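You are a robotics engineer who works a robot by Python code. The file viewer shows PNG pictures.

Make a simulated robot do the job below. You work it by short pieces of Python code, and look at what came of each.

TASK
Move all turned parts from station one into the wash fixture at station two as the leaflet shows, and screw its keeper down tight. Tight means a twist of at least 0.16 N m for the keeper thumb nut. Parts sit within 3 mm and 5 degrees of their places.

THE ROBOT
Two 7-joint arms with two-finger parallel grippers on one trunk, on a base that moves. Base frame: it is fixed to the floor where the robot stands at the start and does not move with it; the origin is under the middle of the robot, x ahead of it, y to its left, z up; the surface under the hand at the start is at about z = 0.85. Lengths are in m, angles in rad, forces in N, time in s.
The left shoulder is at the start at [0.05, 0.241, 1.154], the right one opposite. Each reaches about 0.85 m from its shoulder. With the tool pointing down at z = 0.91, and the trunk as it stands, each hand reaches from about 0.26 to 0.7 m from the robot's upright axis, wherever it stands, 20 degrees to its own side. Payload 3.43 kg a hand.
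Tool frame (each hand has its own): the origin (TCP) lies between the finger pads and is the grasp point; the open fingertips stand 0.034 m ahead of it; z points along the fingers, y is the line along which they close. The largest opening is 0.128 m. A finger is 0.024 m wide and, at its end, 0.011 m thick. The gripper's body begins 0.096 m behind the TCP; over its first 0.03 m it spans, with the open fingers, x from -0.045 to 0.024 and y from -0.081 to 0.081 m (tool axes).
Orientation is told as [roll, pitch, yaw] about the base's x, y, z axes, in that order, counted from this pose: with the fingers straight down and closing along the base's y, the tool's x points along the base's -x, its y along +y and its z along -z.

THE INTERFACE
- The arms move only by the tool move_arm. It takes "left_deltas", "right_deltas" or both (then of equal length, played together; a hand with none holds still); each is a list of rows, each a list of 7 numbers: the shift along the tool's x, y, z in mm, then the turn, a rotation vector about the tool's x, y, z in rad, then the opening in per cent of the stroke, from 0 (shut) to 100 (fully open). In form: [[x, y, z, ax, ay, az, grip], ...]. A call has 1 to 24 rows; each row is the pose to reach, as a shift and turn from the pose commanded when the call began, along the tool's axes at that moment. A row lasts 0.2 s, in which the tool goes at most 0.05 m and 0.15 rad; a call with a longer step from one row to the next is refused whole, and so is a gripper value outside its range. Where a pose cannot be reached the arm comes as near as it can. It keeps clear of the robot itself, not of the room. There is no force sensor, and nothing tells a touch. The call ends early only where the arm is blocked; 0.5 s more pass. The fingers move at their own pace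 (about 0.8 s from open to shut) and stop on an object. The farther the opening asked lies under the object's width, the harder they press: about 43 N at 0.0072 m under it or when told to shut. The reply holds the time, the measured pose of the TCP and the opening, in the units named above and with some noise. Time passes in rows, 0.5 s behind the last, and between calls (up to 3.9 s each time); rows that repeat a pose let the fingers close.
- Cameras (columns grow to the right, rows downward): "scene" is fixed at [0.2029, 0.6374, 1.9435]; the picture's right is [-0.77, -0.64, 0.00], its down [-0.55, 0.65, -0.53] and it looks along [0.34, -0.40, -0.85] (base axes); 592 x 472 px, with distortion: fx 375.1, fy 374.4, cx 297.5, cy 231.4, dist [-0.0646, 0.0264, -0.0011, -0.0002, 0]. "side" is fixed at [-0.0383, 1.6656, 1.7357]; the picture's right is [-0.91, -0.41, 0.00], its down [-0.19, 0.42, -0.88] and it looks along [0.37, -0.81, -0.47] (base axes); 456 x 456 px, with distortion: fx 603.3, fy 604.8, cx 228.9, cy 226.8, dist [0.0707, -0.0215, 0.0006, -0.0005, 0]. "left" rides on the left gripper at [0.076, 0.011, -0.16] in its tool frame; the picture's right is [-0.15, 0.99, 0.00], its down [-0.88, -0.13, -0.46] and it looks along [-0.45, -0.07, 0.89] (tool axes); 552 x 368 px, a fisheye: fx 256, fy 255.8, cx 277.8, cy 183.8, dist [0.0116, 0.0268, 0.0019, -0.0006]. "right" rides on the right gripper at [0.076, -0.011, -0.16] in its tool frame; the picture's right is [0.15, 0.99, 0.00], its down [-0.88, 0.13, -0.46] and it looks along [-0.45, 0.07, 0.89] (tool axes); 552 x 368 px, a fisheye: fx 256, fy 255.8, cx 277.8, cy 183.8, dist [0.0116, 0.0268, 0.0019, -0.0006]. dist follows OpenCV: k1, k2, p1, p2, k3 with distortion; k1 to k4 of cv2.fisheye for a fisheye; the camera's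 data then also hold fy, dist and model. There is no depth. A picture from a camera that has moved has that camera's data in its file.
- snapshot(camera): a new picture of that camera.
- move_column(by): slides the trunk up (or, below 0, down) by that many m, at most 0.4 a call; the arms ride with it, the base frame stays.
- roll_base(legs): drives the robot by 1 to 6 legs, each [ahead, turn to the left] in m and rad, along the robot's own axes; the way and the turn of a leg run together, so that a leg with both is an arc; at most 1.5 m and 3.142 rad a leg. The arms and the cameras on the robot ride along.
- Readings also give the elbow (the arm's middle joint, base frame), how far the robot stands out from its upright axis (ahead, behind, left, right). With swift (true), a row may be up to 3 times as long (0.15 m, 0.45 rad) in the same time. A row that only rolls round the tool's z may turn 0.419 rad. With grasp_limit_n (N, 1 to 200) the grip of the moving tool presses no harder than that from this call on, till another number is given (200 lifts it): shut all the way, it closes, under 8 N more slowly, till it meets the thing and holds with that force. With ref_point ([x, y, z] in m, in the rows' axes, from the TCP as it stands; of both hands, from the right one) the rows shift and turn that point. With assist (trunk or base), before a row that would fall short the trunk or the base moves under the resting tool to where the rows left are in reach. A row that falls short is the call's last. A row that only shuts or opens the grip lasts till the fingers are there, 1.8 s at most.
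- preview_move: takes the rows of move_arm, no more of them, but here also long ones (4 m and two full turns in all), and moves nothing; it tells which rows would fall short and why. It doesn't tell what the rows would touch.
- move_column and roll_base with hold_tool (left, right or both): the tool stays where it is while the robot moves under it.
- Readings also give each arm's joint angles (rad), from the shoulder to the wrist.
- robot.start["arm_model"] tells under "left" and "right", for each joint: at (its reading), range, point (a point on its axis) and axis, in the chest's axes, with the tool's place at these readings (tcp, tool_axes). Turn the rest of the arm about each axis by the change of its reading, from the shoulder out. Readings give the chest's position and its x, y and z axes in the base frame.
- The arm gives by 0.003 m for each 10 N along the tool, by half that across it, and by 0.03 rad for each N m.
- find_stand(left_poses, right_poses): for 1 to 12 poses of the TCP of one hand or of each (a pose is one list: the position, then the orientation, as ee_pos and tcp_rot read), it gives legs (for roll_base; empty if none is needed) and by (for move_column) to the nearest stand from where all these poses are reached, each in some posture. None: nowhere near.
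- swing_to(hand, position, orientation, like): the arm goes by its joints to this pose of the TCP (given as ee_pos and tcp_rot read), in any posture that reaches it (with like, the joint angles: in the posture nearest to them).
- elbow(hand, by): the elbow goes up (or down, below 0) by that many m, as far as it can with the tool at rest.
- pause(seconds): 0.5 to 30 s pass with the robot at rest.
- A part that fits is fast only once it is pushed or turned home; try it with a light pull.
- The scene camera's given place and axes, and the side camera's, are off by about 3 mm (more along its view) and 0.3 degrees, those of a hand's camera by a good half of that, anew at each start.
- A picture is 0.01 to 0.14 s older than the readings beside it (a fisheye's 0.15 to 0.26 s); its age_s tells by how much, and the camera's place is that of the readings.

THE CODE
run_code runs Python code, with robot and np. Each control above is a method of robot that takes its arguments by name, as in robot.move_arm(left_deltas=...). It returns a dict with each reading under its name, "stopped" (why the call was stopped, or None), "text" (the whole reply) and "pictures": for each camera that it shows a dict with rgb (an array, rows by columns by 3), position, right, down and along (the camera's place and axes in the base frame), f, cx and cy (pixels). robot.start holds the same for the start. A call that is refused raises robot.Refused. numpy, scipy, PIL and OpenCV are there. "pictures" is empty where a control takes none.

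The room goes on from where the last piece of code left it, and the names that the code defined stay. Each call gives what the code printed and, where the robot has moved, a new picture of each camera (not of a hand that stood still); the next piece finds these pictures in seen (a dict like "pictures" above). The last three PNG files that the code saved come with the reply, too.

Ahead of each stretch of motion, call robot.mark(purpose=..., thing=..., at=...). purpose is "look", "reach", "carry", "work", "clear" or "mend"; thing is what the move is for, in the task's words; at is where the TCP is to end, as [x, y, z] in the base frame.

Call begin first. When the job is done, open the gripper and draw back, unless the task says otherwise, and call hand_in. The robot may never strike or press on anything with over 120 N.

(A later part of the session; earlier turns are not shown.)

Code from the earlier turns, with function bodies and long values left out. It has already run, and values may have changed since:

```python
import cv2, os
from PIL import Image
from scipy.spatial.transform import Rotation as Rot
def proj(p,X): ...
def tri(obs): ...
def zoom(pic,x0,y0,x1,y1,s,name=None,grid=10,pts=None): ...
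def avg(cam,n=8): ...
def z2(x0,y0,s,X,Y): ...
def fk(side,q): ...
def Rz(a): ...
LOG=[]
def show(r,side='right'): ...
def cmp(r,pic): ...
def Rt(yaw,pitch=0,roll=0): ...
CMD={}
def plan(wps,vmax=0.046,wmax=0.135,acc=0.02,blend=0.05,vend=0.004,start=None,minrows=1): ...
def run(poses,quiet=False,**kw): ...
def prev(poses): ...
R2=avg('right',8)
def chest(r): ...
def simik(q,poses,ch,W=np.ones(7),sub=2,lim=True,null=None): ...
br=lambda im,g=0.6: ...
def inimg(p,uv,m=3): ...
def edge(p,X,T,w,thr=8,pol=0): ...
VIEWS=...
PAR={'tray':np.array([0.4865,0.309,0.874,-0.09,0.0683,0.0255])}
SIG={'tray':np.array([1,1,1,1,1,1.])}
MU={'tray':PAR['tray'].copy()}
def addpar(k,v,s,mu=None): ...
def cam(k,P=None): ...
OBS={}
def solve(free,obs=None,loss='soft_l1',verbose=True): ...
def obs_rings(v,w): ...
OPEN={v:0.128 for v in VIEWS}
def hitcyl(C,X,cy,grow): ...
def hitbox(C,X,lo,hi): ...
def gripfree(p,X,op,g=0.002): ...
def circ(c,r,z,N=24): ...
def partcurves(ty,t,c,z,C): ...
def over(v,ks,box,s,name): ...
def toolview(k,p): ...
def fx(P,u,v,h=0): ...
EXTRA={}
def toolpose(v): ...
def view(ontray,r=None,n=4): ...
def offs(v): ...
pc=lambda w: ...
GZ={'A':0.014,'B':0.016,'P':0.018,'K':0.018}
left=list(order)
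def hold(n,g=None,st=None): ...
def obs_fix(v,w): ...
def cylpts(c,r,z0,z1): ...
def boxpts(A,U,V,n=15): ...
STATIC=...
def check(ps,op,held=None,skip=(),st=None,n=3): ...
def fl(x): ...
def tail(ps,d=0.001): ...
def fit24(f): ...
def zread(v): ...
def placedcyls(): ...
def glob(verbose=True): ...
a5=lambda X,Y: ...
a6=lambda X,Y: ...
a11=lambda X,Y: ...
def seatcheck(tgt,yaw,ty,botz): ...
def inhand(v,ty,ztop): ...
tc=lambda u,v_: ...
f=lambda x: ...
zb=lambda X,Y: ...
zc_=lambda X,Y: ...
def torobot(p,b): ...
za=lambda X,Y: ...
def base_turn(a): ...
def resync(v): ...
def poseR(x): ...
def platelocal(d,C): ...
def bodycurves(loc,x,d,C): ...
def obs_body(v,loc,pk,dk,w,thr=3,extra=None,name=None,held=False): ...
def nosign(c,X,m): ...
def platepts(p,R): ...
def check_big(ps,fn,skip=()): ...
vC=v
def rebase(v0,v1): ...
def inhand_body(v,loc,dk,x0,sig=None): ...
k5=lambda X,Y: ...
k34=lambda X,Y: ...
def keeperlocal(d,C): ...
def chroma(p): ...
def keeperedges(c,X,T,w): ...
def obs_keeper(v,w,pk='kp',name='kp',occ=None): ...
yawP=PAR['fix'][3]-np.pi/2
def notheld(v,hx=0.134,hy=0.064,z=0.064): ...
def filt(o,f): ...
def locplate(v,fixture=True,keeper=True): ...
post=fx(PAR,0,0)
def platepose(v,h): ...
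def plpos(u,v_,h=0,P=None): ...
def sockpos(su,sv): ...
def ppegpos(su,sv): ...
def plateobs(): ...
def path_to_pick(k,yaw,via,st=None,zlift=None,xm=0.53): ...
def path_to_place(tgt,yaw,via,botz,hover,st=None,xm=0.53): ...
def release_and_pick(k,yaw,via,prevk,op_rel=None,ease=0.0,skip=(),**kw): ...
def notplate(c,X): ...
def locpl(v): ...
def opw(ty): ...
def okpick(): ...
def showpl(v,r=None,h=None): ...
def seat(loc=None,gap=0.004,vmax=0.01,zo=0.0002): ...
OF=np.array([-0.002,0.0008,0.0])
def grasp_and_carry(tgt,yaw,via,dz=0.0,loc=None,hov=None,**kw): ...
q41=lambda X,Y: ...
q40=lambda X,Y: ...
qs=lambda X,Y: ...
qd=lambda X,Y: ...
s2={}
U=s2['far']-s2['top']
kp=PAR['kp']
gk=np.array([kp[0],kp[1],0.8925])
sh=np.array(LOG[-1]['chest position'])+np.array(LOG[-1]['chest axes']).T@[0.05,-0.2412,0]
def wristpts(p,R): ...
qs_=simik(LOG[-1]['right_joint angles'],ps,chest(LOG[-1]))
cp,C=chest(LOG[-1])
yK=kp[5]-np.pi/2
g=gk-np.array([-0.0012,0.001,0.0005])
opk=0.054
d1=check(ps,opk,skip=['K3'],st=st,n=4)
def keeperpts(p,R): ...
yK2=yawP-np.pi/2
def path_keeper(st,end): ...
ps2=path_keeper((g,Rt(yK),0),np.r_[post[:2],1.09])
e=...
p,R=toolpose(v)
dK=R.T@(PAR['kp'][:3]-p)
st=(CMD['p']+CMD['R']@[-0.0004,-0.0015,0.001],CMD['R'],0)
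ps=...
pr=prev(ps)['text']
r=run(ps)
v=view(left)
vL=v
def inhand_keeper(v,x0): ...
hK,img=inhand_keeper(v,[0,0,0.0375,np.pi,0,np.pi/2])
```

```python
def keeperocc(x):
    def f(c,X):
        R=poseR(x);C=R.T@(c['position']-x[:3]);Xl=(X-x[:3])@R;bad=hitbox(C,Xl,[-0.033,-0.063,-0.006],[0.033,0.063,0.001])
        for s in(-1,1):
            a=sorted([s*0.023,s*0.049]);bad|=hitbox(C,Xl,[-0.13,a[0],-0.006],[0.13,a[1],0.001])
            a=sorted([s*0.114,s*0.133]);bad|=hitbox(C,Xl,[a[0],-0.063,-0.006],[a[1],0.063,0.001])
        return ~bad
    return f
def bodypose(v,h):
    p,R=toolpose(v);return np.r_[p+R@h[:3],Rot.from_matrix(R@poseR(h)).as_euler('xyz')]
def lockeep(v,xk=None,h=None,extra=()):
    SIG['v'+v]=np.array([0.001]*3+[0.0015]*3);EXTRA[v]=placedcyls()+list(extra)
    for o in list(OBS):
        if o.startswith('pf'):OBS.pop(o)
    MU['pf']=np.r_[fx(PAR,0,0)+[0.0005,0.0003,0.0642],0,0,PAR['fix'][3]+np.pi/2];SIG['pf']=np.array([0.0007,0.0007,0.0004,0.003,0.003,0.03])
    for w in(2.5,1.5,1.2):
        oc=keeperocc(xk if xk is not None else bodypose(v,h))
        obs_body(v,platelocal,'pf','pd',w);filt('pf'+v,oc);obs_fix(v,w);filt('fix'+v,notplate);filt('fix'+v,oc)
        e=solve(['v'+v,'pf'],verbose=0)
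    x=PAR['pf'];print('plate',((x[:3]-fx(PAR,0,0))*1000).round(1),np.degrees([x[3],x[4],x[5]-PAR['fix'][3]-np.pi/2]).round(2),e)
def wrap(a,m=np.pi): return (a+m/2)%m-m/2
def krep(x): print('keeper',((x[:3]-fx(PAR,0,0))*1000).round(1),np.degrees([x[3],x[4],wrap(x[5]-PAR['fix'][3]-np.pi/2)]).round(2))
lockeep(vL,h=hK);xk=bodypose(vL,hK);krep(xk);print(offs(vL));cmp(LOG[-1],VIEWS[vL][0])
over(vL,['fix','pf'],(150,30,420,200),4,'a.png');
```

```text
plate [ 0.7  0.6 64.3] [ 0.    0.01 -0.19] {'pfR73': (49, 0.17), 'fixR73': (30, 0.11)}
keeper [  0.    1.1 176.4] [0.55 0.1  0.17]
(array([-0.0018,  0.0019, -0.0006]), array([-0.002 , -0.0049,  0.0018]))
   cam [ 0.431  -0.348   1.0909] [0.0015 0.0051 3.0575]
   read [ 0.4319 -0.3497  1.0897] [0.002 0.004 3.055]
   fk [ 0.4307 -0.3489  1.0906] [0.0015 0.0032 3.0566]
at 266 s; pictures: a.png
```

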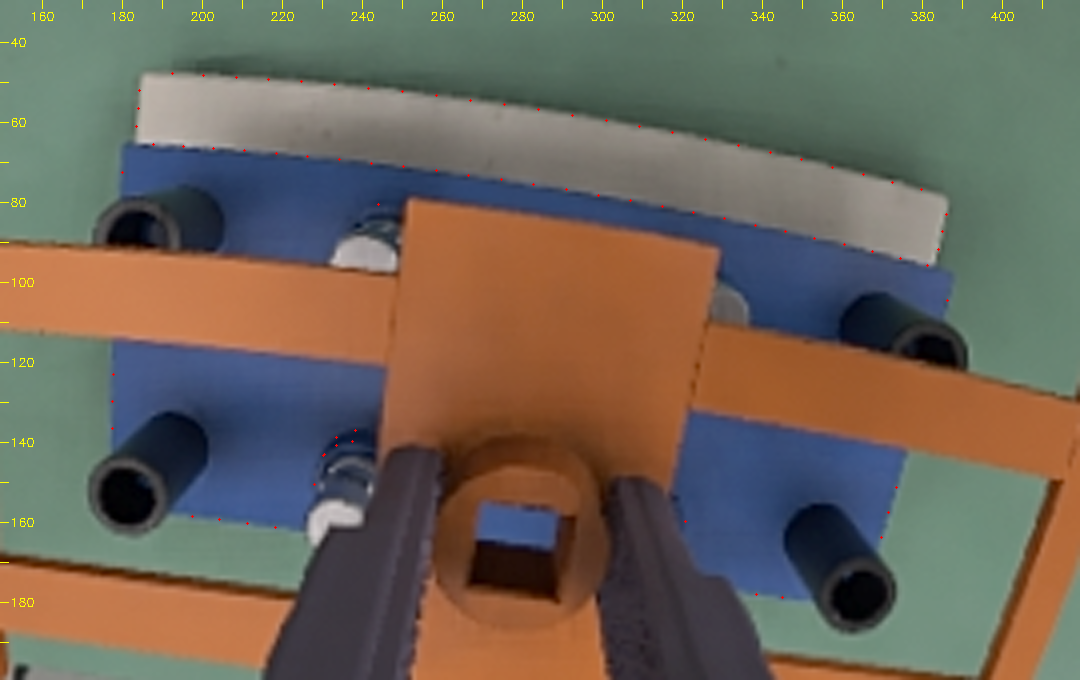

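```python
p0=CMD['p'].copy();q=p0+[0,-0.0007,0]
ps=tail(plan([(q-[0,0,0.004],None,None),(q-[0,0,0.050],None,None)],vmax=0.008,blend=0.002,vend=0.002,acc=0.005));r=run(ps)
v=view(left);h2,img=inhand_keeper(v,hK);lockeep(v,h=h2);xk=bodypose(v,h2);krep(xk);print(offs(v));cmp(r,VIEWS[v][0]);vM=v
a=zoom(br(VIEWS[v][0]['rgb'],0.7),240,125,320,205,6);b=zoom(avg('scene'),380,125,470,205,6);Image.fromarray(np.hstack([a,b])).save('a.png')
```

```text
t 267.4 stopped None pos [0.4312, -0.3511, 1.042] rot [0.002, 0.004, 3.055] open 0.0327
  q [1.185, 2.278, -1.278, 1.705, -1.328, 1.527, -0.07] elbow [0.1392, -0.2847, 1.2858] base [0.0639, 0.2099, 0.385] chest [0.065, 0.2149, 1.2105]
in hand [-0.3 -0.2 36.4] [ 3.1468 -0.0025  1.5695] {'heldTR74': (153, 0.23)}
plate [ 0.7  0.5 64.4] [ 0.01  0.05 -0.05] {'pfR74': (56, 0.24), 'fixR74': (30, 0.11)}
keeper [  0.   -0.8 128.1] [0.6  0.09 0.25]
(array([-0.0019,  0.0006,  0.0011]), array([-0.0014, -0.0052,  0.003 ]))
   cam [ 0.4302 -0.3505  1.0431] [0.0014 0.0047 3.0589]
   read [ 0.4312 -0.3511  1.042 ] [0.002 0.004 3.055]
   fk [ 0.4304 -0.3508  1.0434] [0.0018 0.0048 3.0542]
at 267 s; pictures: scene, right, side, a.png
```

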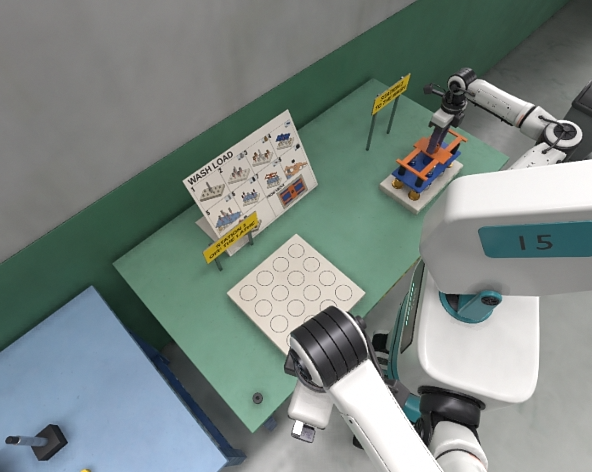

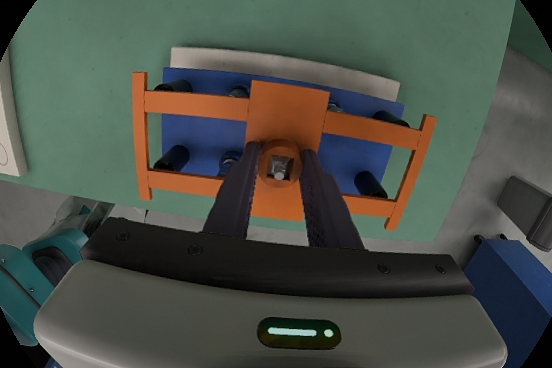

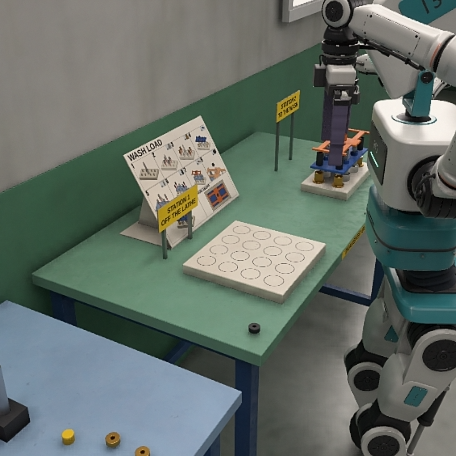

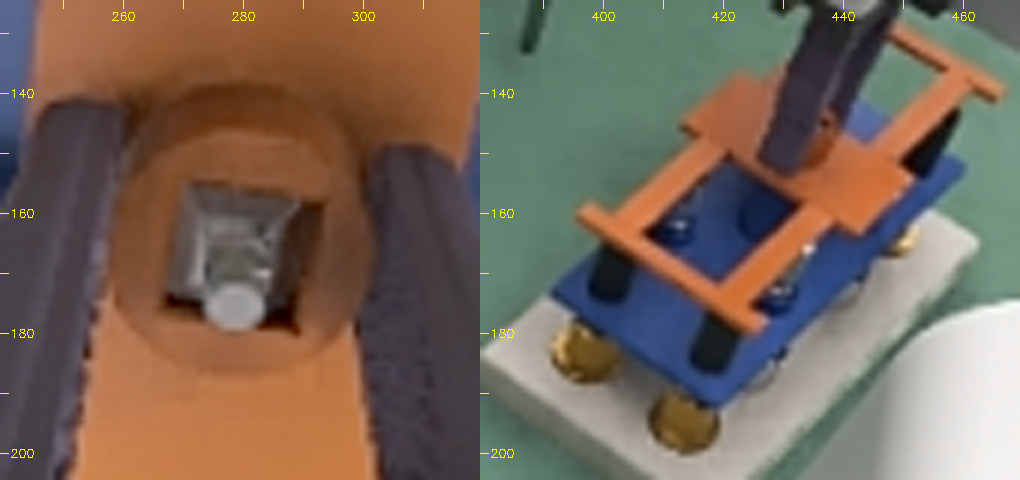

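```python
addpar('kf',xk,[0.001,0.001,0.001,0.01,0.01,0.03])
SIG['v'+vC]=np.array([0.0015]*3+[0.002]*3)
for w in(2.5,1.5):obs_rings(vC,w);solve(['v'+vC],verbose=0)
n0,e=tri([(cam(vC),z2(150,0,3,657,214)),(cam('S3'),(257.5,397.3)),(cam('D4'),(254,326.3))]);print(n0,e)
ims=[]
for vv in('R9','R16','R31','R53',vC,'D4'):
    c=cam(vv);u=proj(c,n0)[0].round().astype(int)
    if inimg(c,u[None],20)[0]: ims.append(zoom(br(VIEWS[vv][0]['rgb'],0.6),u[0]-18,u[1]-18,u[0]+18,u[1]+18,7,None,grid=0));print(vv,u)
Image.fromarray(np.hstack(ims)).save('a.png')
zoom(br(R2['rgb'][::-1,::-1].copy(),0.7),345,255,440,335,9,'b.png',grid=0);
```

```text
[0.375  0.6001 0.8648] [array([-0.7, -0.2]), array([-0.2,  0.4]), array([-0.2, -0.2])]
R9 [461 192]
R16 [389 245]
R31 [493 209]
R53 [506 104]
R38 [368  71]
D4 [254 326]
at 267 s; pictures: a.png, b.png
```

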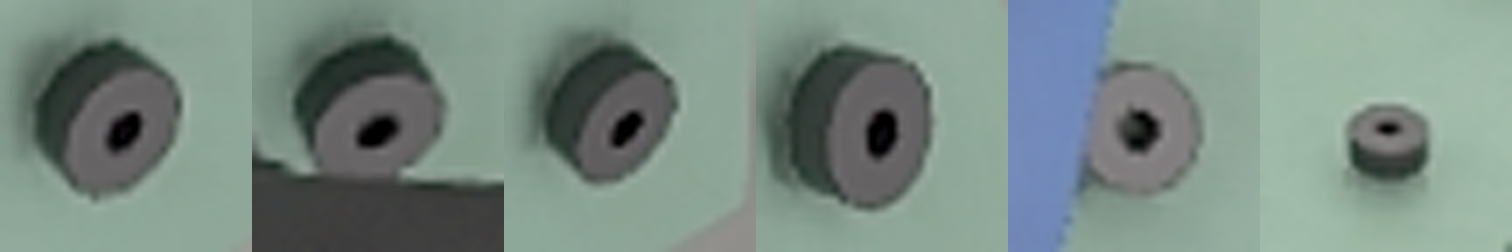

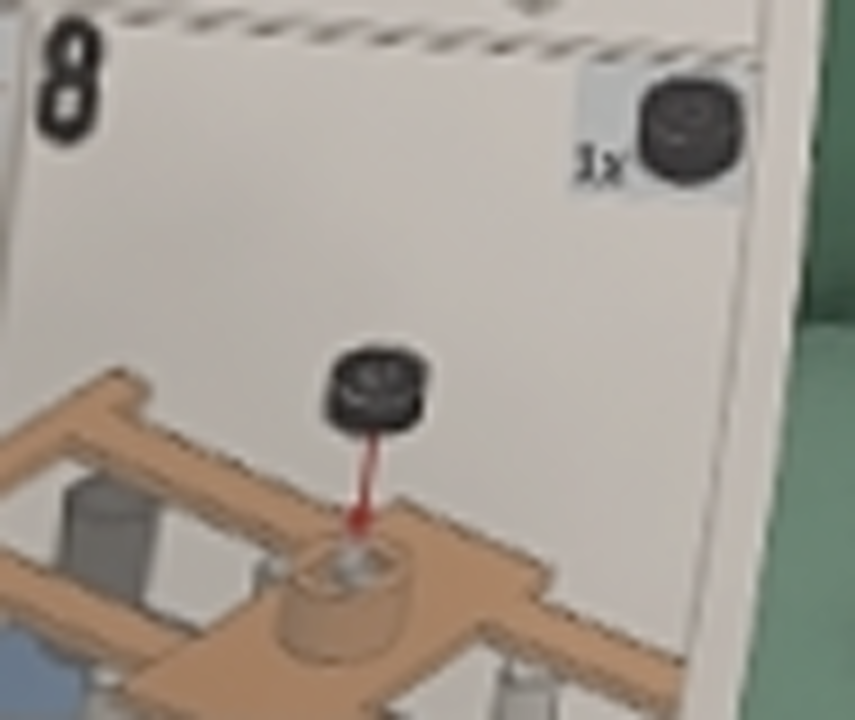

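```python
addpar('tN',[0.0135,0.0044,0.014,0.0135,0.0],[0.002,0.001,0.002,1e-6,1e-6]);addpar('nut',[0.375,0.6001,0.8505],[0.005,0.005,0.0007])
def obs_nut(v,w,pk='nut'):
    fn=lambda P,c:partcurves('K',P['tN'],P[pk][:2],P[pk][2],c['position'])
    c=cam(v);X,T=fn(PAR,c);m,n,ok=edge(c,X,T,w,thr=4);t=PAR['tN']
    ok&=~hitcyl(c['position'],X,(PAR[pk][:2],t[0],PAR[pk][2],PAR[pk][2]+t[2]),-0.0003)
    if VIEWS[v][1]=='right': ok&=gripfree(c,X,OPEN[v],0.001)
    OBS[pk+v]=(v,[pk,'tN'],fn,np.where(ok)[0],m[ok],n[ok],0.8)
for w in(2.5,1.5,1.2):
    for vv in('R9','R16','R31','R53','D4','S3'):obs_nut(vv,w if vv[0]=='R' else 1)
    e=solve(['nut','tN'],verbose=w<1.3)
print(e)
def keeperworld(x):
    R=poseR(x);L=[boxpts([-0.03,-0.06,0],[0.06,0,0],[0,0.12,0],10)]
    for s in(-1,1):L+=[boxpts([-0.13,s*0.026,0],[0.26,0,0],[0,s*0.02,0],20),boxpts([s*0.117,-0.06,0],[s*0.013,0,0],[0,0.12,0],12)]
    return {'keeper':np.vstack(L)@R.T+x[:3],'khub':cylpts(x[:2],0.017,x[2],x[2]+0.02)}
STATIC.update(keeperworld(xk))
b=np.array(LOG[-1]['chest position'])[:2];dh=0.45;pre=b+Rz(-dh)[:2,:2]@(PAR['nut'][:2]-b);print(pre)
op=0.05;st=(CMD['p']+[0,0.0005,0.0005],CMD['R'],pc(op))
ps=fit24(lambda vm,ac:plan([(np.r_[st[0][:2],1.11],st[1],st[2]),([0.47,-0.22,1.11],None,None),([0.53,0.05,1.06],Rt(-1.0),None),(np.r_[pre,1.0],Rt(0.2),None)],start=st,vmax=vm,acc=ac,blend=0.04))
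check(ps,op,st=st,skip=['khub']);pr=prev(ps)['text'];assert 'every row' in pr and len(ps)<=24
robot.mark(purpose='clear',thing='keeper',at=fl(st[0]));run([(st[0],st[1],0),st],quiet=True)
robot.mark(purpose='reach',thing='keeper thumb nut',at=fl(PAR['nut']+[0,0,0.037]));r=run(ps);v0=view(left)
r=robot.roll_base(legs=[[0,dh]]);LOG.append(r);show(r);assert not r['stopped']
v=view(left);rebase(v0,v);vN=v;SIG['v'+v]=np.array([0.0015]*3+[0.002]*3)
for w in(2.5,1.5):obs_rings(v,w);print(solve(['v'+v],verbose=0))
for w in(3,2,1.2):obs_nut(v,w);e=solve(['nut','tN'],verbose=w<1.3)
print(e,offs(v));over(v,['nut'],(230,80,330,180),5,'a.png');
```

```text
nut [375.7  600.29 852.35] +- [0.13 0.2  0.43]
tN [13.59  4.23 12.21 13.5  -0.  ] +- [0.11 0.14 0.45 0.   0.  ]
{'nutR9': (65, 0.14), 'nutR16': (33, 0.22), 'nutR31': (66, 0.13), 'nutR53': (65, 0.17), 'nutD4': (65, 0.33), 'nutS3': (67, 0.22)}
[0.5124 0.4268]
clear: [(('finger', 'post'), 13), (('finger', 'keeper'), 15), (('finger', 'hub'), 21)]
29 rows; right hand would fall short: row 14, 15 (row 14: joint 6, 7 at its end (1 is at the shoulder); short by 0.02 m and 1.501 rad; another posture of the arm reaches the last pose; with assist the robot looks for a place from which the rows are in reach)
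Traceback (most recent call last):
  File "code85", line 21, in <module>
    check(ps,op,st=st,skip=['khub']);pr=prev(ps)['text'];assert 'every row' in pr and len(ps)<=24
                                                                ^^^^^^^^^^^^^^^^^^^^^^^^^^^^^^^^^
AssertionError
at 267 s; pictures: scene, side
```

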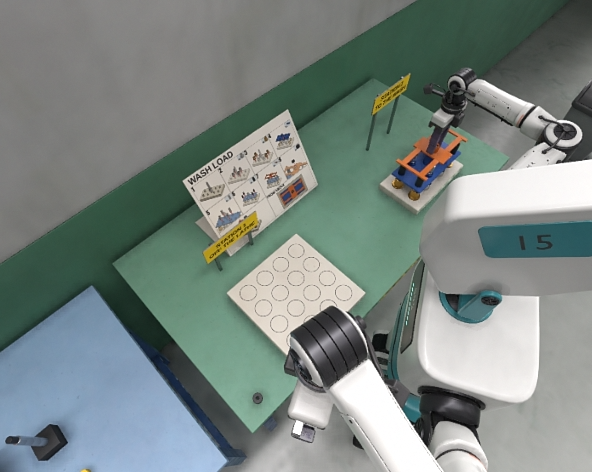

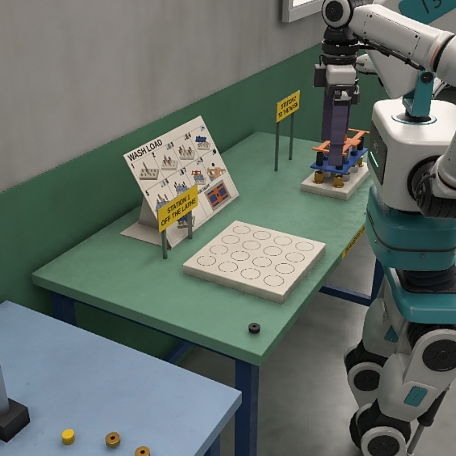

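```python
ps=fit24(lambda vm,ac:plan([(np.r_[st[0][:2],1.105],st[1],st[2]),([0.47,-0.22,1.105],None,None),([0.53,0.02,1.06],None,None),(np.r_[pre,0.985],Rt(-1.1),None)],start=st,vmax=vm,acc=ac,blend=0.04))
check(ps,op,st=st,skip=['khub']);pr=prev(ps)['text'];assert 'every row' in pr and len(ps)<=24
robot.mark(purpose='clear',thing='keeper',at=fl(st[0]));run([(st[0],st[1],0),st],quiet=True)
robot.mark(purpose='reach',thing='keeper thumb nut',at=fl(PAR['nut']+[0,0,0.037]));r=run(ps);v0=view(left)
r=robot.roll_base(legs=[[0,dh]]);LOG.append(r);show(r);assert not r['stopped']
v=view(left);rebase(v0,v);vN=v;SIG['v'+v]=np.array([0.0015]*3+[0.002]*3)
for w in(2.5,1.5):obs_rings(v,w);print(solve(['v'+v],verbose=0))
for w in(3,2,1.2):obs_nut(v,w);e=solve(['nut','tN'],verbose=w<1.3)
print(e,offs(v));over(v,['nut'],(230,80,330,180),5,'a.png');
```

```text
clear: [(('finger', 'keeper'), 8), (('finger', 'post'), 13), (('finger', 'hub'), 14)]
22 rows; every row is in reach
t 273.2 stopped None pos [0.5112, 0.427, 0.9851] rot [0.004, -0.003, -1.102] open 0.0497
  q [1.513, 0.054, -1.433, 1.244, -1.674, 1.679, -0.476] elbow [0.4886, 0.1275, 1.1921] base [0.0639, 0.2099, 0.385] chest [0.0665, 0.2126, 1.2057]
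t 275.2 stopped None pos [0.3732, 0.6019, 0.9851] rot [0.005, 0.001, -0.647] open 0.0497
  q [1.513, 0.054, -1.433, 1.241, -1.674, 1.677, -0.478] elbow [0.4823, 0.3221, 1.1879] base [0.062, 0.2123, 0.843] chest [0.0663, 0.2127, 1.2057]
cmd [0.3739 0.6021 0.9849] [ 0.      0.     -0.6448]
{'ringsR76': (47, 0.08)}
{'ringsR76': (46, 0.07)}
nut [375.62 600.61 852.41] +- [0.1  0.13 0.4 ]
tN [13.63  4.33 11.91 13.5  -0.  ] +- [0.09 0.12 0.42 0.   0.  ]
{'nutR9': (65, 0.15), 'nutR16': (33, 0.23), 'nutR31': (66, 0.14), 'nutR53': (65, 0.16), 'nutD4': (65, 0.44), 'nutS3': (67, 0.19), 'nutR76': (59, 0.24)} (array([-0.0006,  0.0011, -0.0004]), array([ 0.0047, -0.0022,  0.0002]))
at 275 s; pictures: scene, right, left, side, a.png
```

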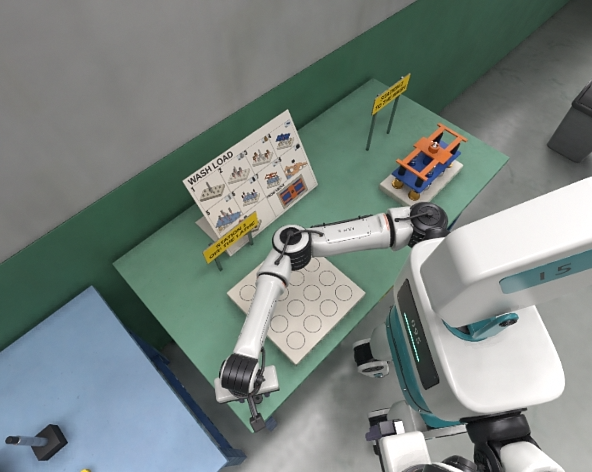

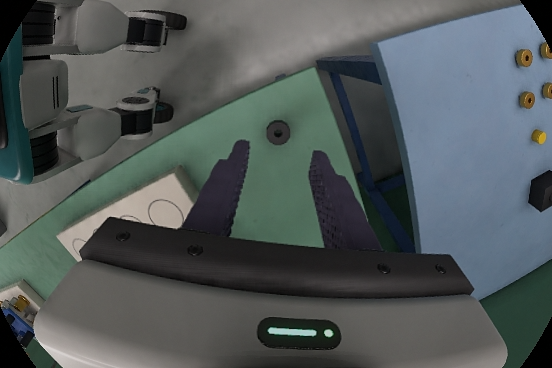

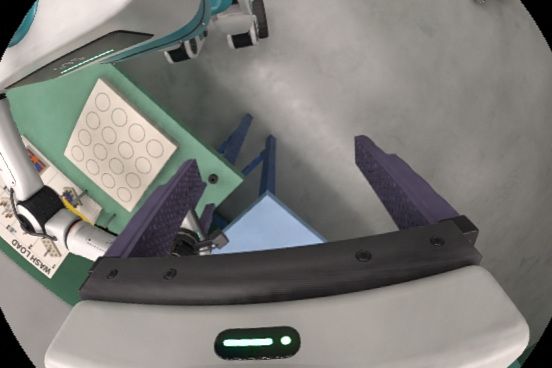

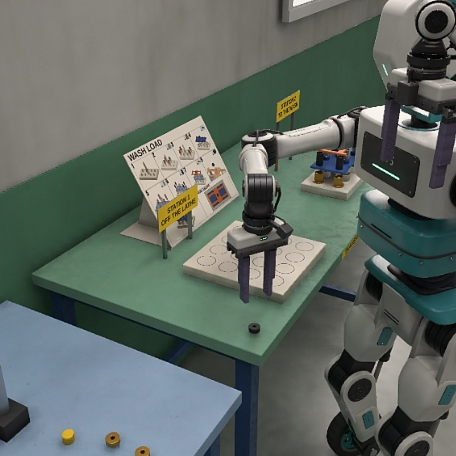

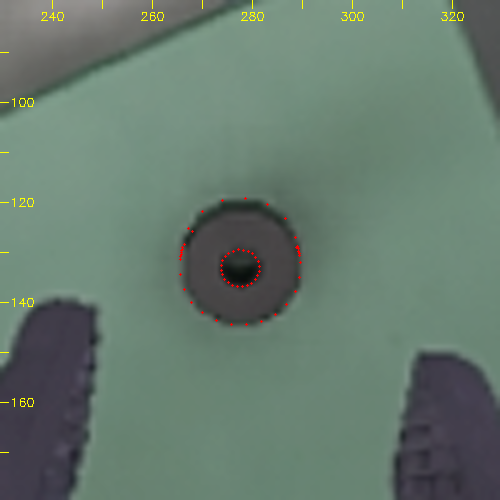

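```python
o=offs(vN)[0];g=np.r_[PAR['nut'][:2],0.888]-o
ps=tail(plan([(g+[0,0,0.05],None,pc(0.044)),(g,None,pc(0.044))],vmax=0.025,acc=0.008,blend=0.02));pr=prev(ps)['text'];assert 'every row' in pr
r=run(ps);v=view(left);vO=v;SIG['v'+v]=np.array([0.001]*3+[0.0015]*3)
for w in(2.5,1.5):obs_rings(v,w)
for w in(3,2,1.2):obs_nut(v,w);e=solve(['v'+v,'nut','tN'],verbose=w<1.3)
p,R=toolpose(v);dN=R.T@(PAR['nut']+[0,0,PAR['tN'][2]]-p);print('top in tool',dN*1000,offs(v));cmp(r,VIEWS[v][0])
a=over(v,['nut'],(235,115,325,195),6,None);b=zoom(avg('side'),234,305,274,345,12);Image.fromarray(np.hstack([a,b])).save('a.png')
```

```text
8 rows; every row is in reach
t 277.2 stopped None pos [0.3757, 0.5993, 0.8882] rot [0.003, 0.001, -0.647] open 0.0438
  q [1.365, 0.058, -1.532, 1.21, -1.775, 1.52, -0.503] elbow [0.479, 0.3177, 1.142] base [0.062, 0.2123, 0.843] chest [0.0665, 0.2126, 1.2057]
nut [375.67 600.59 852.55] +- [0.1  0.13 0.37]
tN [13.63  4.37 11.8  13.5  -0.  ] +- [0.08 0.09 0.39 0.   0.  ]
top in tool [ 0.0781 -0.3137 23.0227] (array([-0.0003,  0.0012, -0.0011]), array([ 0.004 , -0.001 ,  0.0014]))
   cam [0.3771 0.6014 0.8881] [ 0.0046  0.0013 -0.6448]
   read [0.3757 0.5993 0.8882] [ 0.003  0.001 -0.647]
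   fk [0.3764 0.5989 0.8887] [ 0.0038  0.0016 -0.6458]
at 277 s; pictures: scene, right, side, a.png
```

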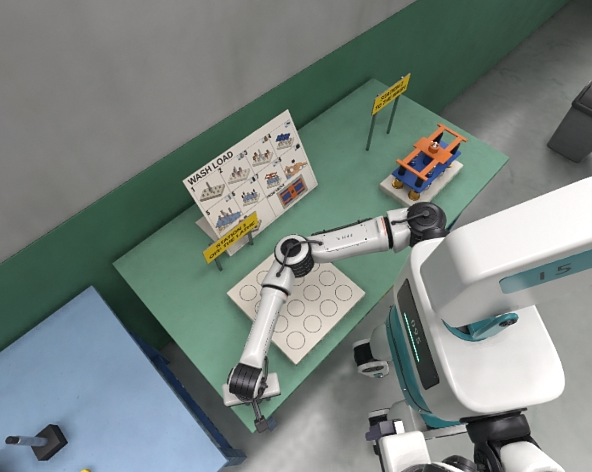

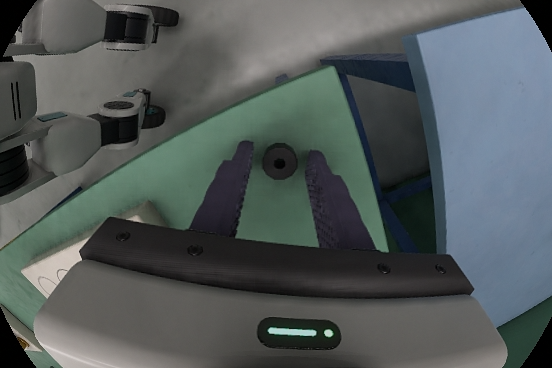

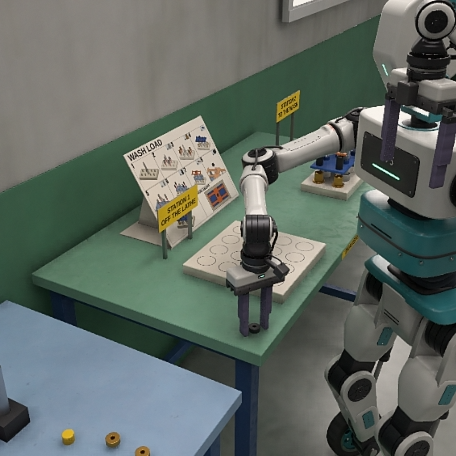

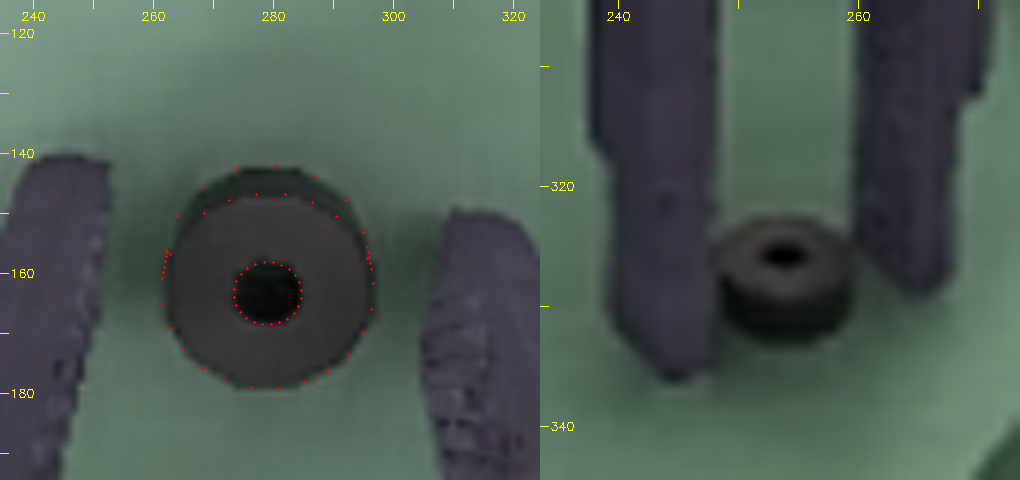

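```python
robot.mark(purpose='carry',thing='keeper thumb nut',at=fl(np.r_[post[:2],1.063]))
r=run(hold(1,0));assert abs(r['right_opening']-0.027)<0.003
p0=CMD['p'].copy()
ps=[(p0+[0,0,0.002],CMD['R'],0)]+tail(plan([(p0+[0,0,0.05],None,0),(p0+[0.03,-0.06,0.10],None,0)],start=(p0+[0,0,0.002],CMD['R'],0),vmax=0.03,acc=0.008,blend=0.03))
r=run(ps);assert r['right_opening']>0.024
v0=view(left);GZ['N']=0.011
def heldcurves(ty,t,h,C):
    Rh=Rot.from_rotvec([h[3],h[4],0]).as_matrix()@np.diag([1,-1,-1.]);top=h[:3]
    Cl=Rh.T@(C-top)+[0,0,t[2]];X,T=partcurves('K' if ty=='N' else ty,t,np.zeros(2),0,Cl)
    X2,T2=circ([0,0],t[3] if ty in'AB' else t[0],0,48);X=np.vstack([X,X2]);T=np.vstack([T,T2])
    return (X-[0,0,t[2]])@Rh.T+top,T@Rh.T,X,Cl
bN,ax,img=inhand(v0,'N',0.0235);Image.fromarray(img).save('a.png')
```

```text
t 277.9 stopped None pos [0.3757, 0.5993, 0.888] rot [0.003, 0.001, -0.647] open 0.0264
  q [1.365, 0.058, -1.534, 1.21, -1.777, 1.52, -0.503] elbow [0.479, 0.3177, 1.142] base [0.062, 0.2123, 0.843] chest [0.0665, 0.2126, 1.2057]
t 280.2 stopped None pos [0.4055, 0.5402, 0.9882] rot [0.003, 0.001, -0.647] open 0.0264
  q [1.504, 0.29, -1.424, 1.536, -1.642, 1.695, -0.419] elbow [0.5349, 0.2692, 1.1888] base [0.062, 0.2123, 0.843] chest [0.0665, 0.2126, 1.2057]
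in hand [ -1.1   0.1  23.4   0.5 -11.9] bottom [-1.2  0.1 35.2] {'heldR78': (50, 0.19)}
at 280 s; pictures: scene, right, side, a.png
```

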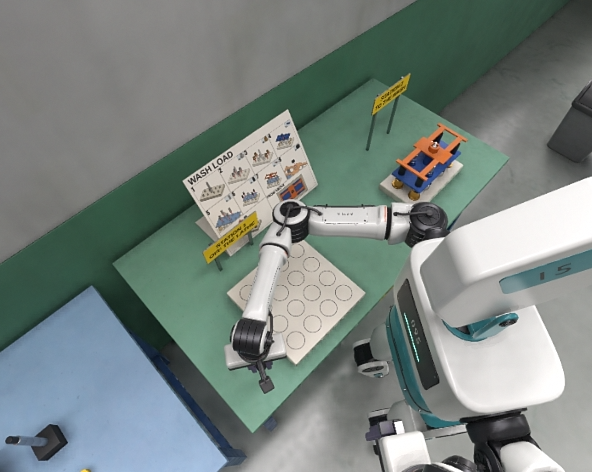

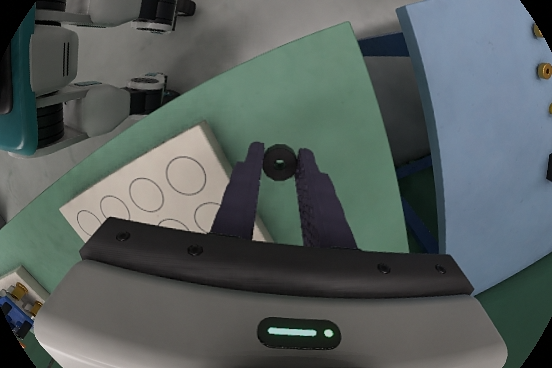

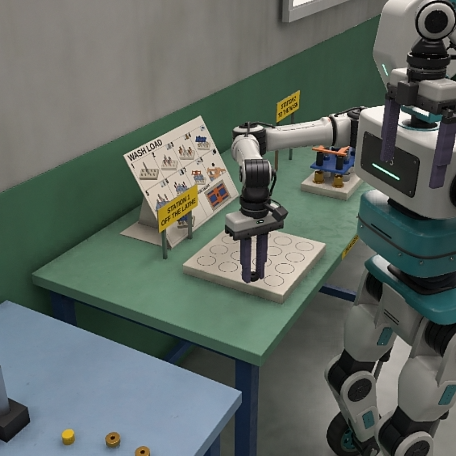

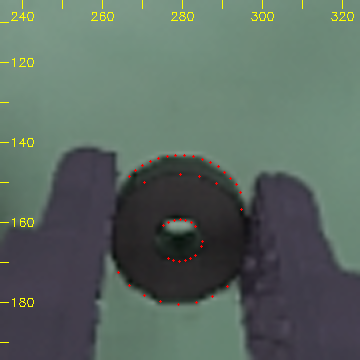

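```python
r=robot.roll_base(legs=[[0,-0.46]]);LOG.append(r);show(r);assert not r['stopped']
v=view(left);rebase(v0,v);SIG['v'+v]=np.array([0.0015]*3+[0.002]*3)
for w in(2.5,1.5):obs_rings(v,w);solve(['v'+v],verbose=0)
print(offs(v))
STUD=np.r_[fx(PAR,0,0)[:2],fx(PAR,0,0)[2]+0.1608]
for yN in(-0.5,-0.6,-0.7):
    end=STUD+[0,0,0.014]-Rt(yN)@bN-OF
    ps=fit24(lambda vm,ac:plan([([0.52,0.0,1.06],None,0),([0.465,-0.24,1.11],None,0),(end+[0.004,0.012,0.02],Rt(yN),0),(end,None,0)],vmax=vm,acc=ac*0.6,blend=0.04))
    pr=prev(ps+plan([(end-[0,0,0.03],None,0)],start=ps[-1]))['text']
    if 'every row' in pr:break
assert 'every row' in pr;check(ps,0.027,'N')
r=run(ps);v=view(left);vQ=v;print(r['text'].split('\n')[11])
def lockf(v):
    SIG['v'+v]=np.array([0.001]*3+[0.0015]*3);EXTRA[v]=placedcyls()
    for o in list(OBS):
        if o.startswith('pf') or o.startswith('kf'):OBS.pop(o)
    MU['kf']=np.r_[fx(PAR,0,0)+[0,0,0.128],0,0,PAR['kf'][5]];SIG['kf']=np.array([0.001,0.001,0.001,0.01,0.01,0.03])
    for w in(2.5,1.5,1.2):
        oc=keeperocc(PAR['kf'])
        obs_keeper(v,w,pk='kf',name='kf',occ=lambda c,X:~hitcyl(c['position'],X,(STUD[:2],0.015,1.03,1.067),0.001))
        obs_body(v,platelocal,'pf','pd',w);filt('pf'+v,oc);obs_fix(v,w);filt('fix'+v,notplate);filt('fix'+v,oc)
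        e=solve(['v'+v,'pf','kf'],verbose=0)
    x=PAR['pf'];print('plate',((x[:3]-fx(PAR,0,0))*1000).round(1),np.degrees([x[3],x[4],x[5]-PAR['fix'][3]-np.pi/2]).round(2),e);krep(PAR['kf'])
lockf(v);bN,ax,img=inhand(v,'N',0.0225);p,R=toolpose(v);print('nut bottom - stud top',(p+R@bN-STUD)*1000,offs(v))
c=cam(v);a=zoom(br(VIEWS[v][0]['rgb'],0.7),245,120,315,190,8,None,pts=proj(c,circ(STUD,0.004,STUD[2],16)[0]));Image.fromarray(np.hstack([a,cv2.resize(img,(560,560))])).save('a.png')
```

```text
t 282.2 stopped None pos [0.5147, 0.359, 0.9892] rot [0.005, 0.001, -1.095] open 0.0264
  q [1.506, 0.286, -1.424, 1.534, -1.642, 1.695, -0.419] elbow [0.5084, 0.06, 1.1875] base [0.0619, 0.2139, 0.387] chest [0.0667, 0.2125, 1.2057]
cmd [0.5143 0.3586 0.9891] [ 0.      0.     -1.0946]
(array([-0.0005,  0.0024, -0.001 ]), array([ 0.0019, -0.0038, -0.0006]))
24 rows; every row is in reach
clear: [(('part', 'post'), 15), (('finger', 'post'), 17), (('finger', 'khub'), 26)]
t 286.9 stopped None pos [0.4276, -0.3477, 1.0859] rot [0.005, -0.003, -0.503] open 0.0264
  q [1.201, 2.288, -1.14, 1.677, -1.314, 1.682, -2.794] elbow [0.1322, -0.2835, 1.2838] base [0.0619, 0.2139, 0.387] chest [0.0667, 0.2125, 1.2057]
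right joints allow a turn about the tool's z of: [6.109, -0.175]
plate [ 0.3  0.5 64.4] [-0.01  0.01 -0.32] {'kfR80': (133, 0.18), 'pfR80': (55, 0.13), 'fixR80': (30, 0.15)}
keeper [  0.5  -0.3 128.3] [-0.55  0.13 -0.01]
in hand [-0.6 -0.3 22.2  0.2 -5.8] bottom [-0.6 -0.3 34. ] {'heldR80': (53, 0.33)}
nut bottom - stud top [-2.7373  1.5128 12.4871] (array([-0.0041,  0.0023, -0.0027]), array([ 0.0013, -0.0033, -0.0013]))
at 287 s; pictures: scene, right, left, side, a.png
```

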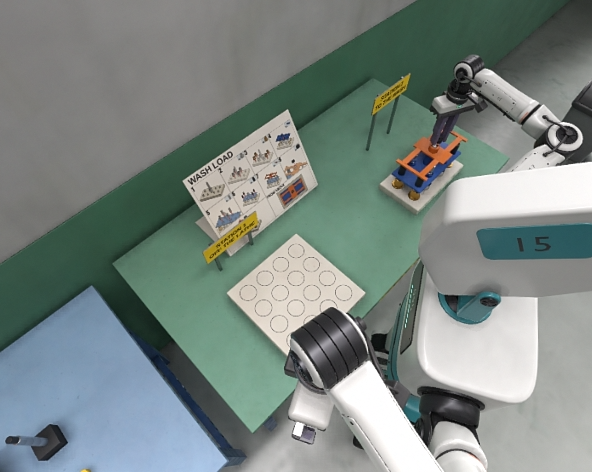

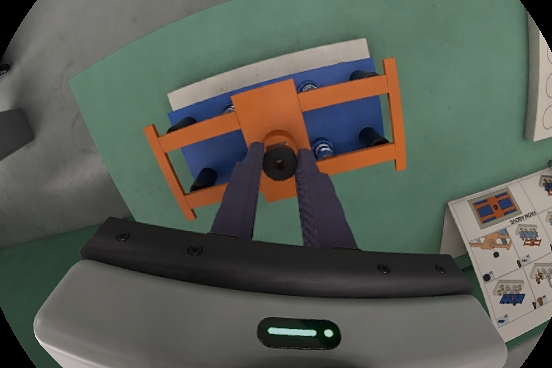

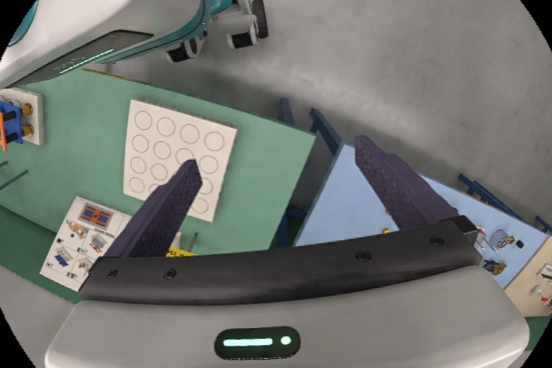

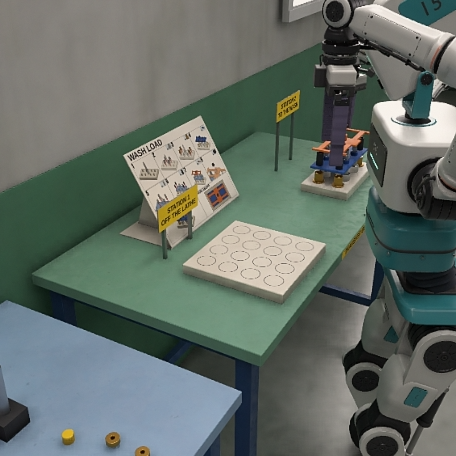

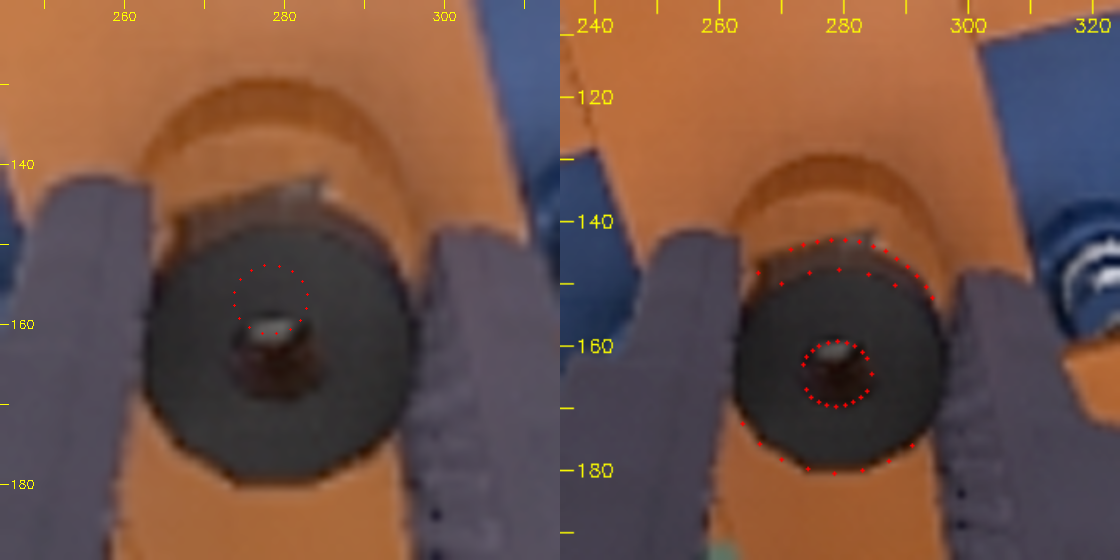

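```python
def nutstate(zt=0.0225):
    v=view(left);lockf(v);b,ax,img=inhand(v,'N',zt);p,R=toolpose(v);e=p+R@b-STUD
    print(v,'nut bottom - stud top',(e*1000).round(1),'offs',(offs(v)[0]*1000).round(1),offs(v)[1].round(4),'q7',LOG[-1]['right_joint angles'][6],'open',LOG[-1]['right_opening'])
    c=cam(v);a=zoom(br(VIEWS[v][0]['rgb'],0.55),245,125,315,195,7,None,pts=proj(c,circ(STUD,0.004,STUD[2],16)[0]));Image.fromarray(np.hstack([a,cv2.resize(img,(490,490))])).save('a.png')
    return v,b,e
p0=CMD['p'].copy();q=p0+[0.0022,-0.0013,-0.009]
r=run([(p0+(q-p0)*s,CMD['R'],0) for s in(0.35,0.75,0.95,1)],quiet=True)
v,bN,e=nutstate()
```

```text
plate [ 0.2  0.6 64.4] [-0.01 -0.01 -0.1 ] {'kfR81': (133, 0.2), 'pfR81': (41, 0.13), 'fixR81': (30, 0.09)}
keeper [ -0.    0.2 128.3] [-0.38  0.    0.22]
in hand [ -0.7  -0.3  22.5   1.2 -11.2] bottom [-0.8 -0.3 34.3] {'heldR81': (50, 0.31)}
R81 nut bottom - stud top [0.8 1.1 4.1] offs [-3.   3.3 -1.8] [ 0.0002 -0.0052  0.0001] q7 -2.793 open 0.0264
at 288 s; pictures: scene, right, side, a.png
```

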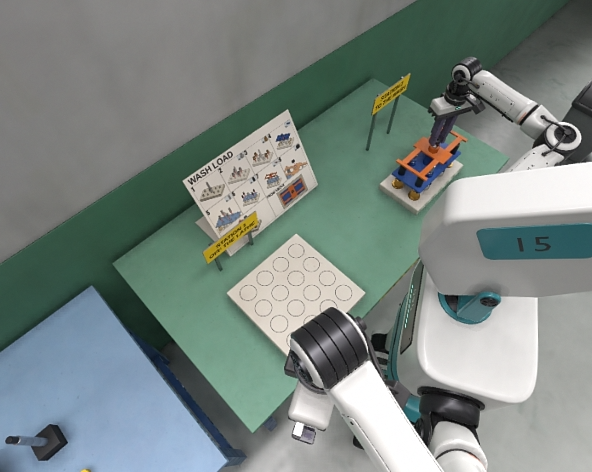

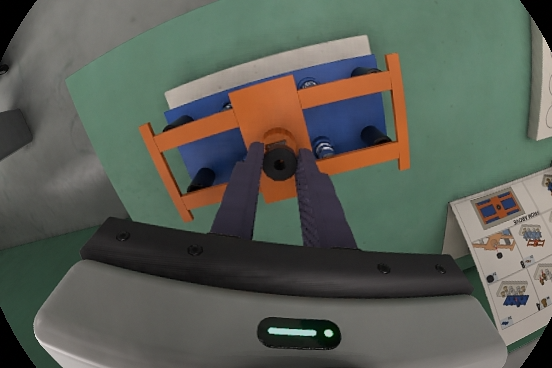

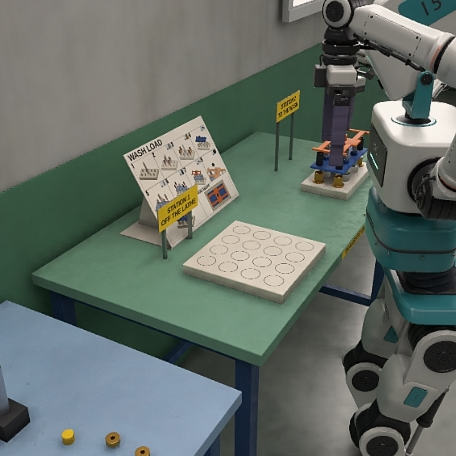

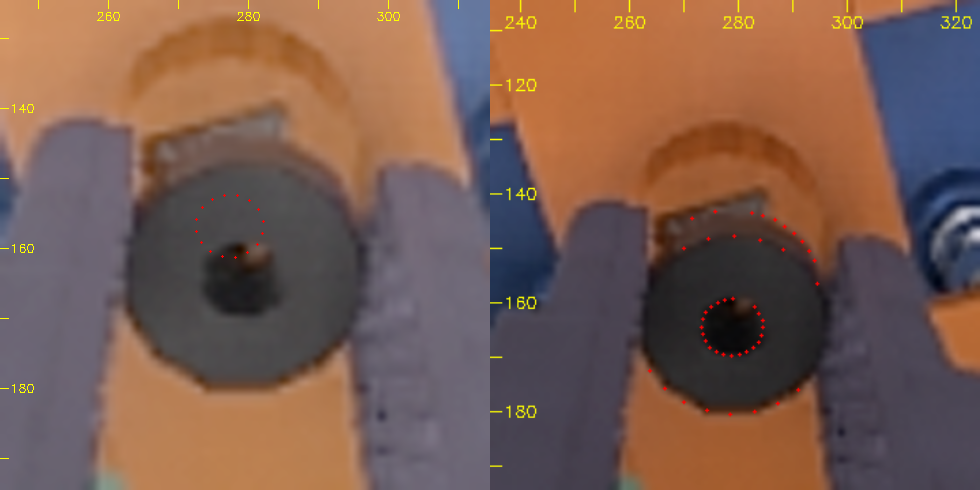

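```python
p0=CMD['p'].copy();q=p0+[-0.0008,-0.0013,0]
r=run([(p0+(q-p0)*s-[0,0,z],CMD['R'],0) for s,z in[(0.8,0.0005),(1,0.0015),(1,0.003),(1,0.005),(1,0.007),(1,0.0075)]],quiet=True)
v,bN,e=nutstate();cmp(r,VIEWS[v][0]);print(CMD['p'])
```

```text
plate [ 0.2  0.5 64.3] [-0.01  0.02 -0.14] {'kfR82': (128, 0.21), 'pfR82': (49, 0.12), 'fixR82': (30, 0.07)}
keeper [  0.4  -0.  127.7] [-0.44 -0.07  0.21]
in hand [ -0.7  -0.1  22.5  -1.5 -10. ] bottom [-0.9 -0.1 34.3] {'heldR82': (54, 0.24)}
R82 nut bottom - stud top [ 0.8 -0.4 -3.4] offs [-2.3  2.8 -1.8] [ 0.002  -0.0028  0.0005] q7 -2.8 open 0.0264
   cam [ 0.4305 -0.3497  1.0693] [ 0.0027 -0.0016 -0.4994]
   read [ 0.4302 -0.3508  1.0705] [ 0.006 -0.004 -0.502]
   fk [ 0.4307 -0.352   1.0703] [ 0.0041 -0.0032 -0.501 ]
[ 0.4329 -0.3522  1.0711]
at 289 s; pictures: scene, right, side, a.png
```

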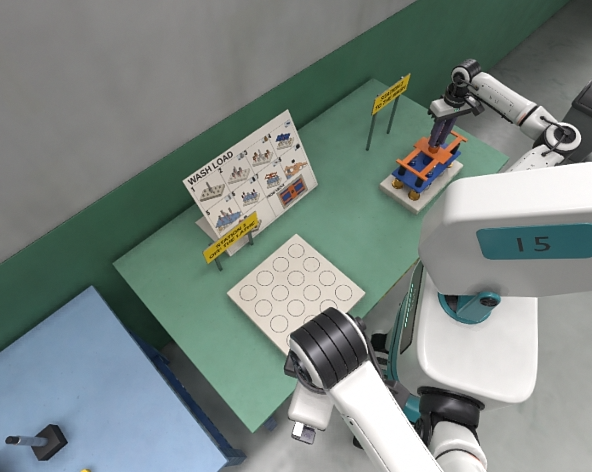

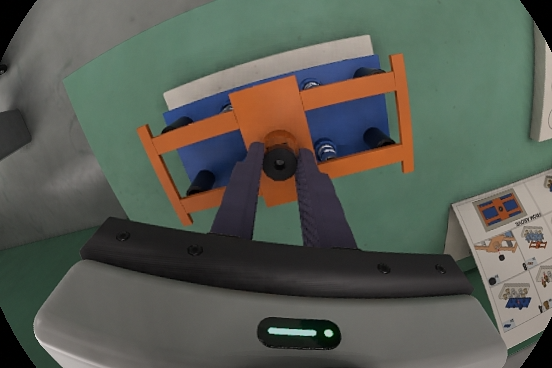

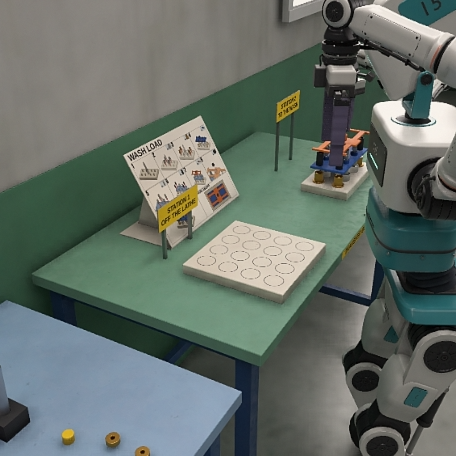

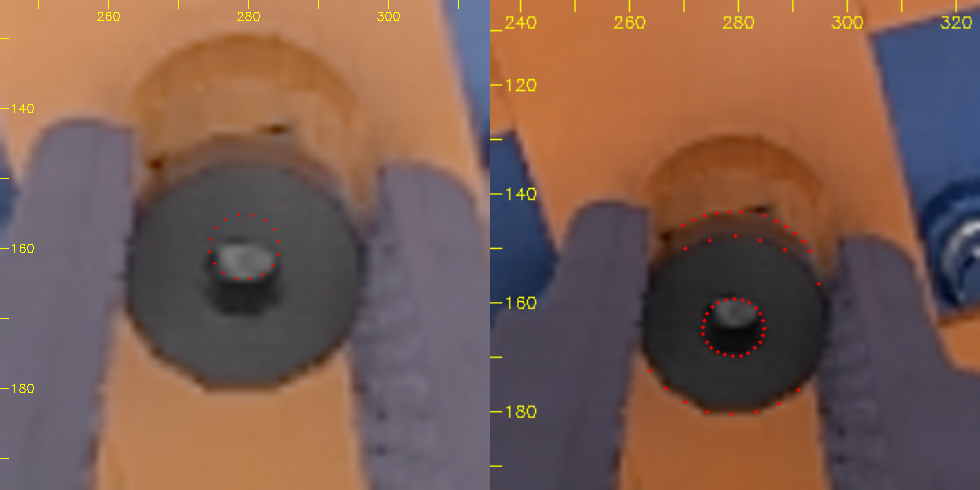

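```python
robot.mark(purpose='work',thing='keeper thumb nut',at=fl(np.r_[STUD[:2],1.061]))
p0=CMD['p'].copy()
r=run([(p0-[0.0003,0,z],CMD['R'],0) for z in(0.0015,0.003,0.004,0.0042)],quiet=True)
v,bN,e=nutstate();cmp(r,VIEWS[v][0]);print(CMD['p'])
```

```text
plate [ 0.3  0.4 64.3] [ 0.    0.02 -0.21] {'kfR83': (129, 0.21), 'pfR83': (47, 0.13), 'fixR83': (30, 0.09)}
keeper [  0.4   0.1 127.8] [-0.35 -0.2   0.12]
in hand [ -0.9  -0.1  22.9  -0.3 -11.8] bottom [-1.1 -0.1 34.7] {'heldR83': (52, 0.21)}
R83 nut bottom - stud top [ 1.2 -0.2 -4.2] offs [-1.8  3.2  2. ] [ 0.0015 -0.0047  0.0008] q7 -2.801 open 0.0264
   cam [ 0.4305 -0.3496  1.0693] [ 0.0028 -0.0035 -0.4993]
   read [ 0.4302 -0.3508  1.0705] [ 0.006 -0.006 -0.502]
   fk [ 0.4304 -0.351   1.0697] [ 0.0043 -0.0054 -0.5011]
[ 0.4326 -0.3522  1.0669]
at 290 s; pictures: scene, side, a.png
```

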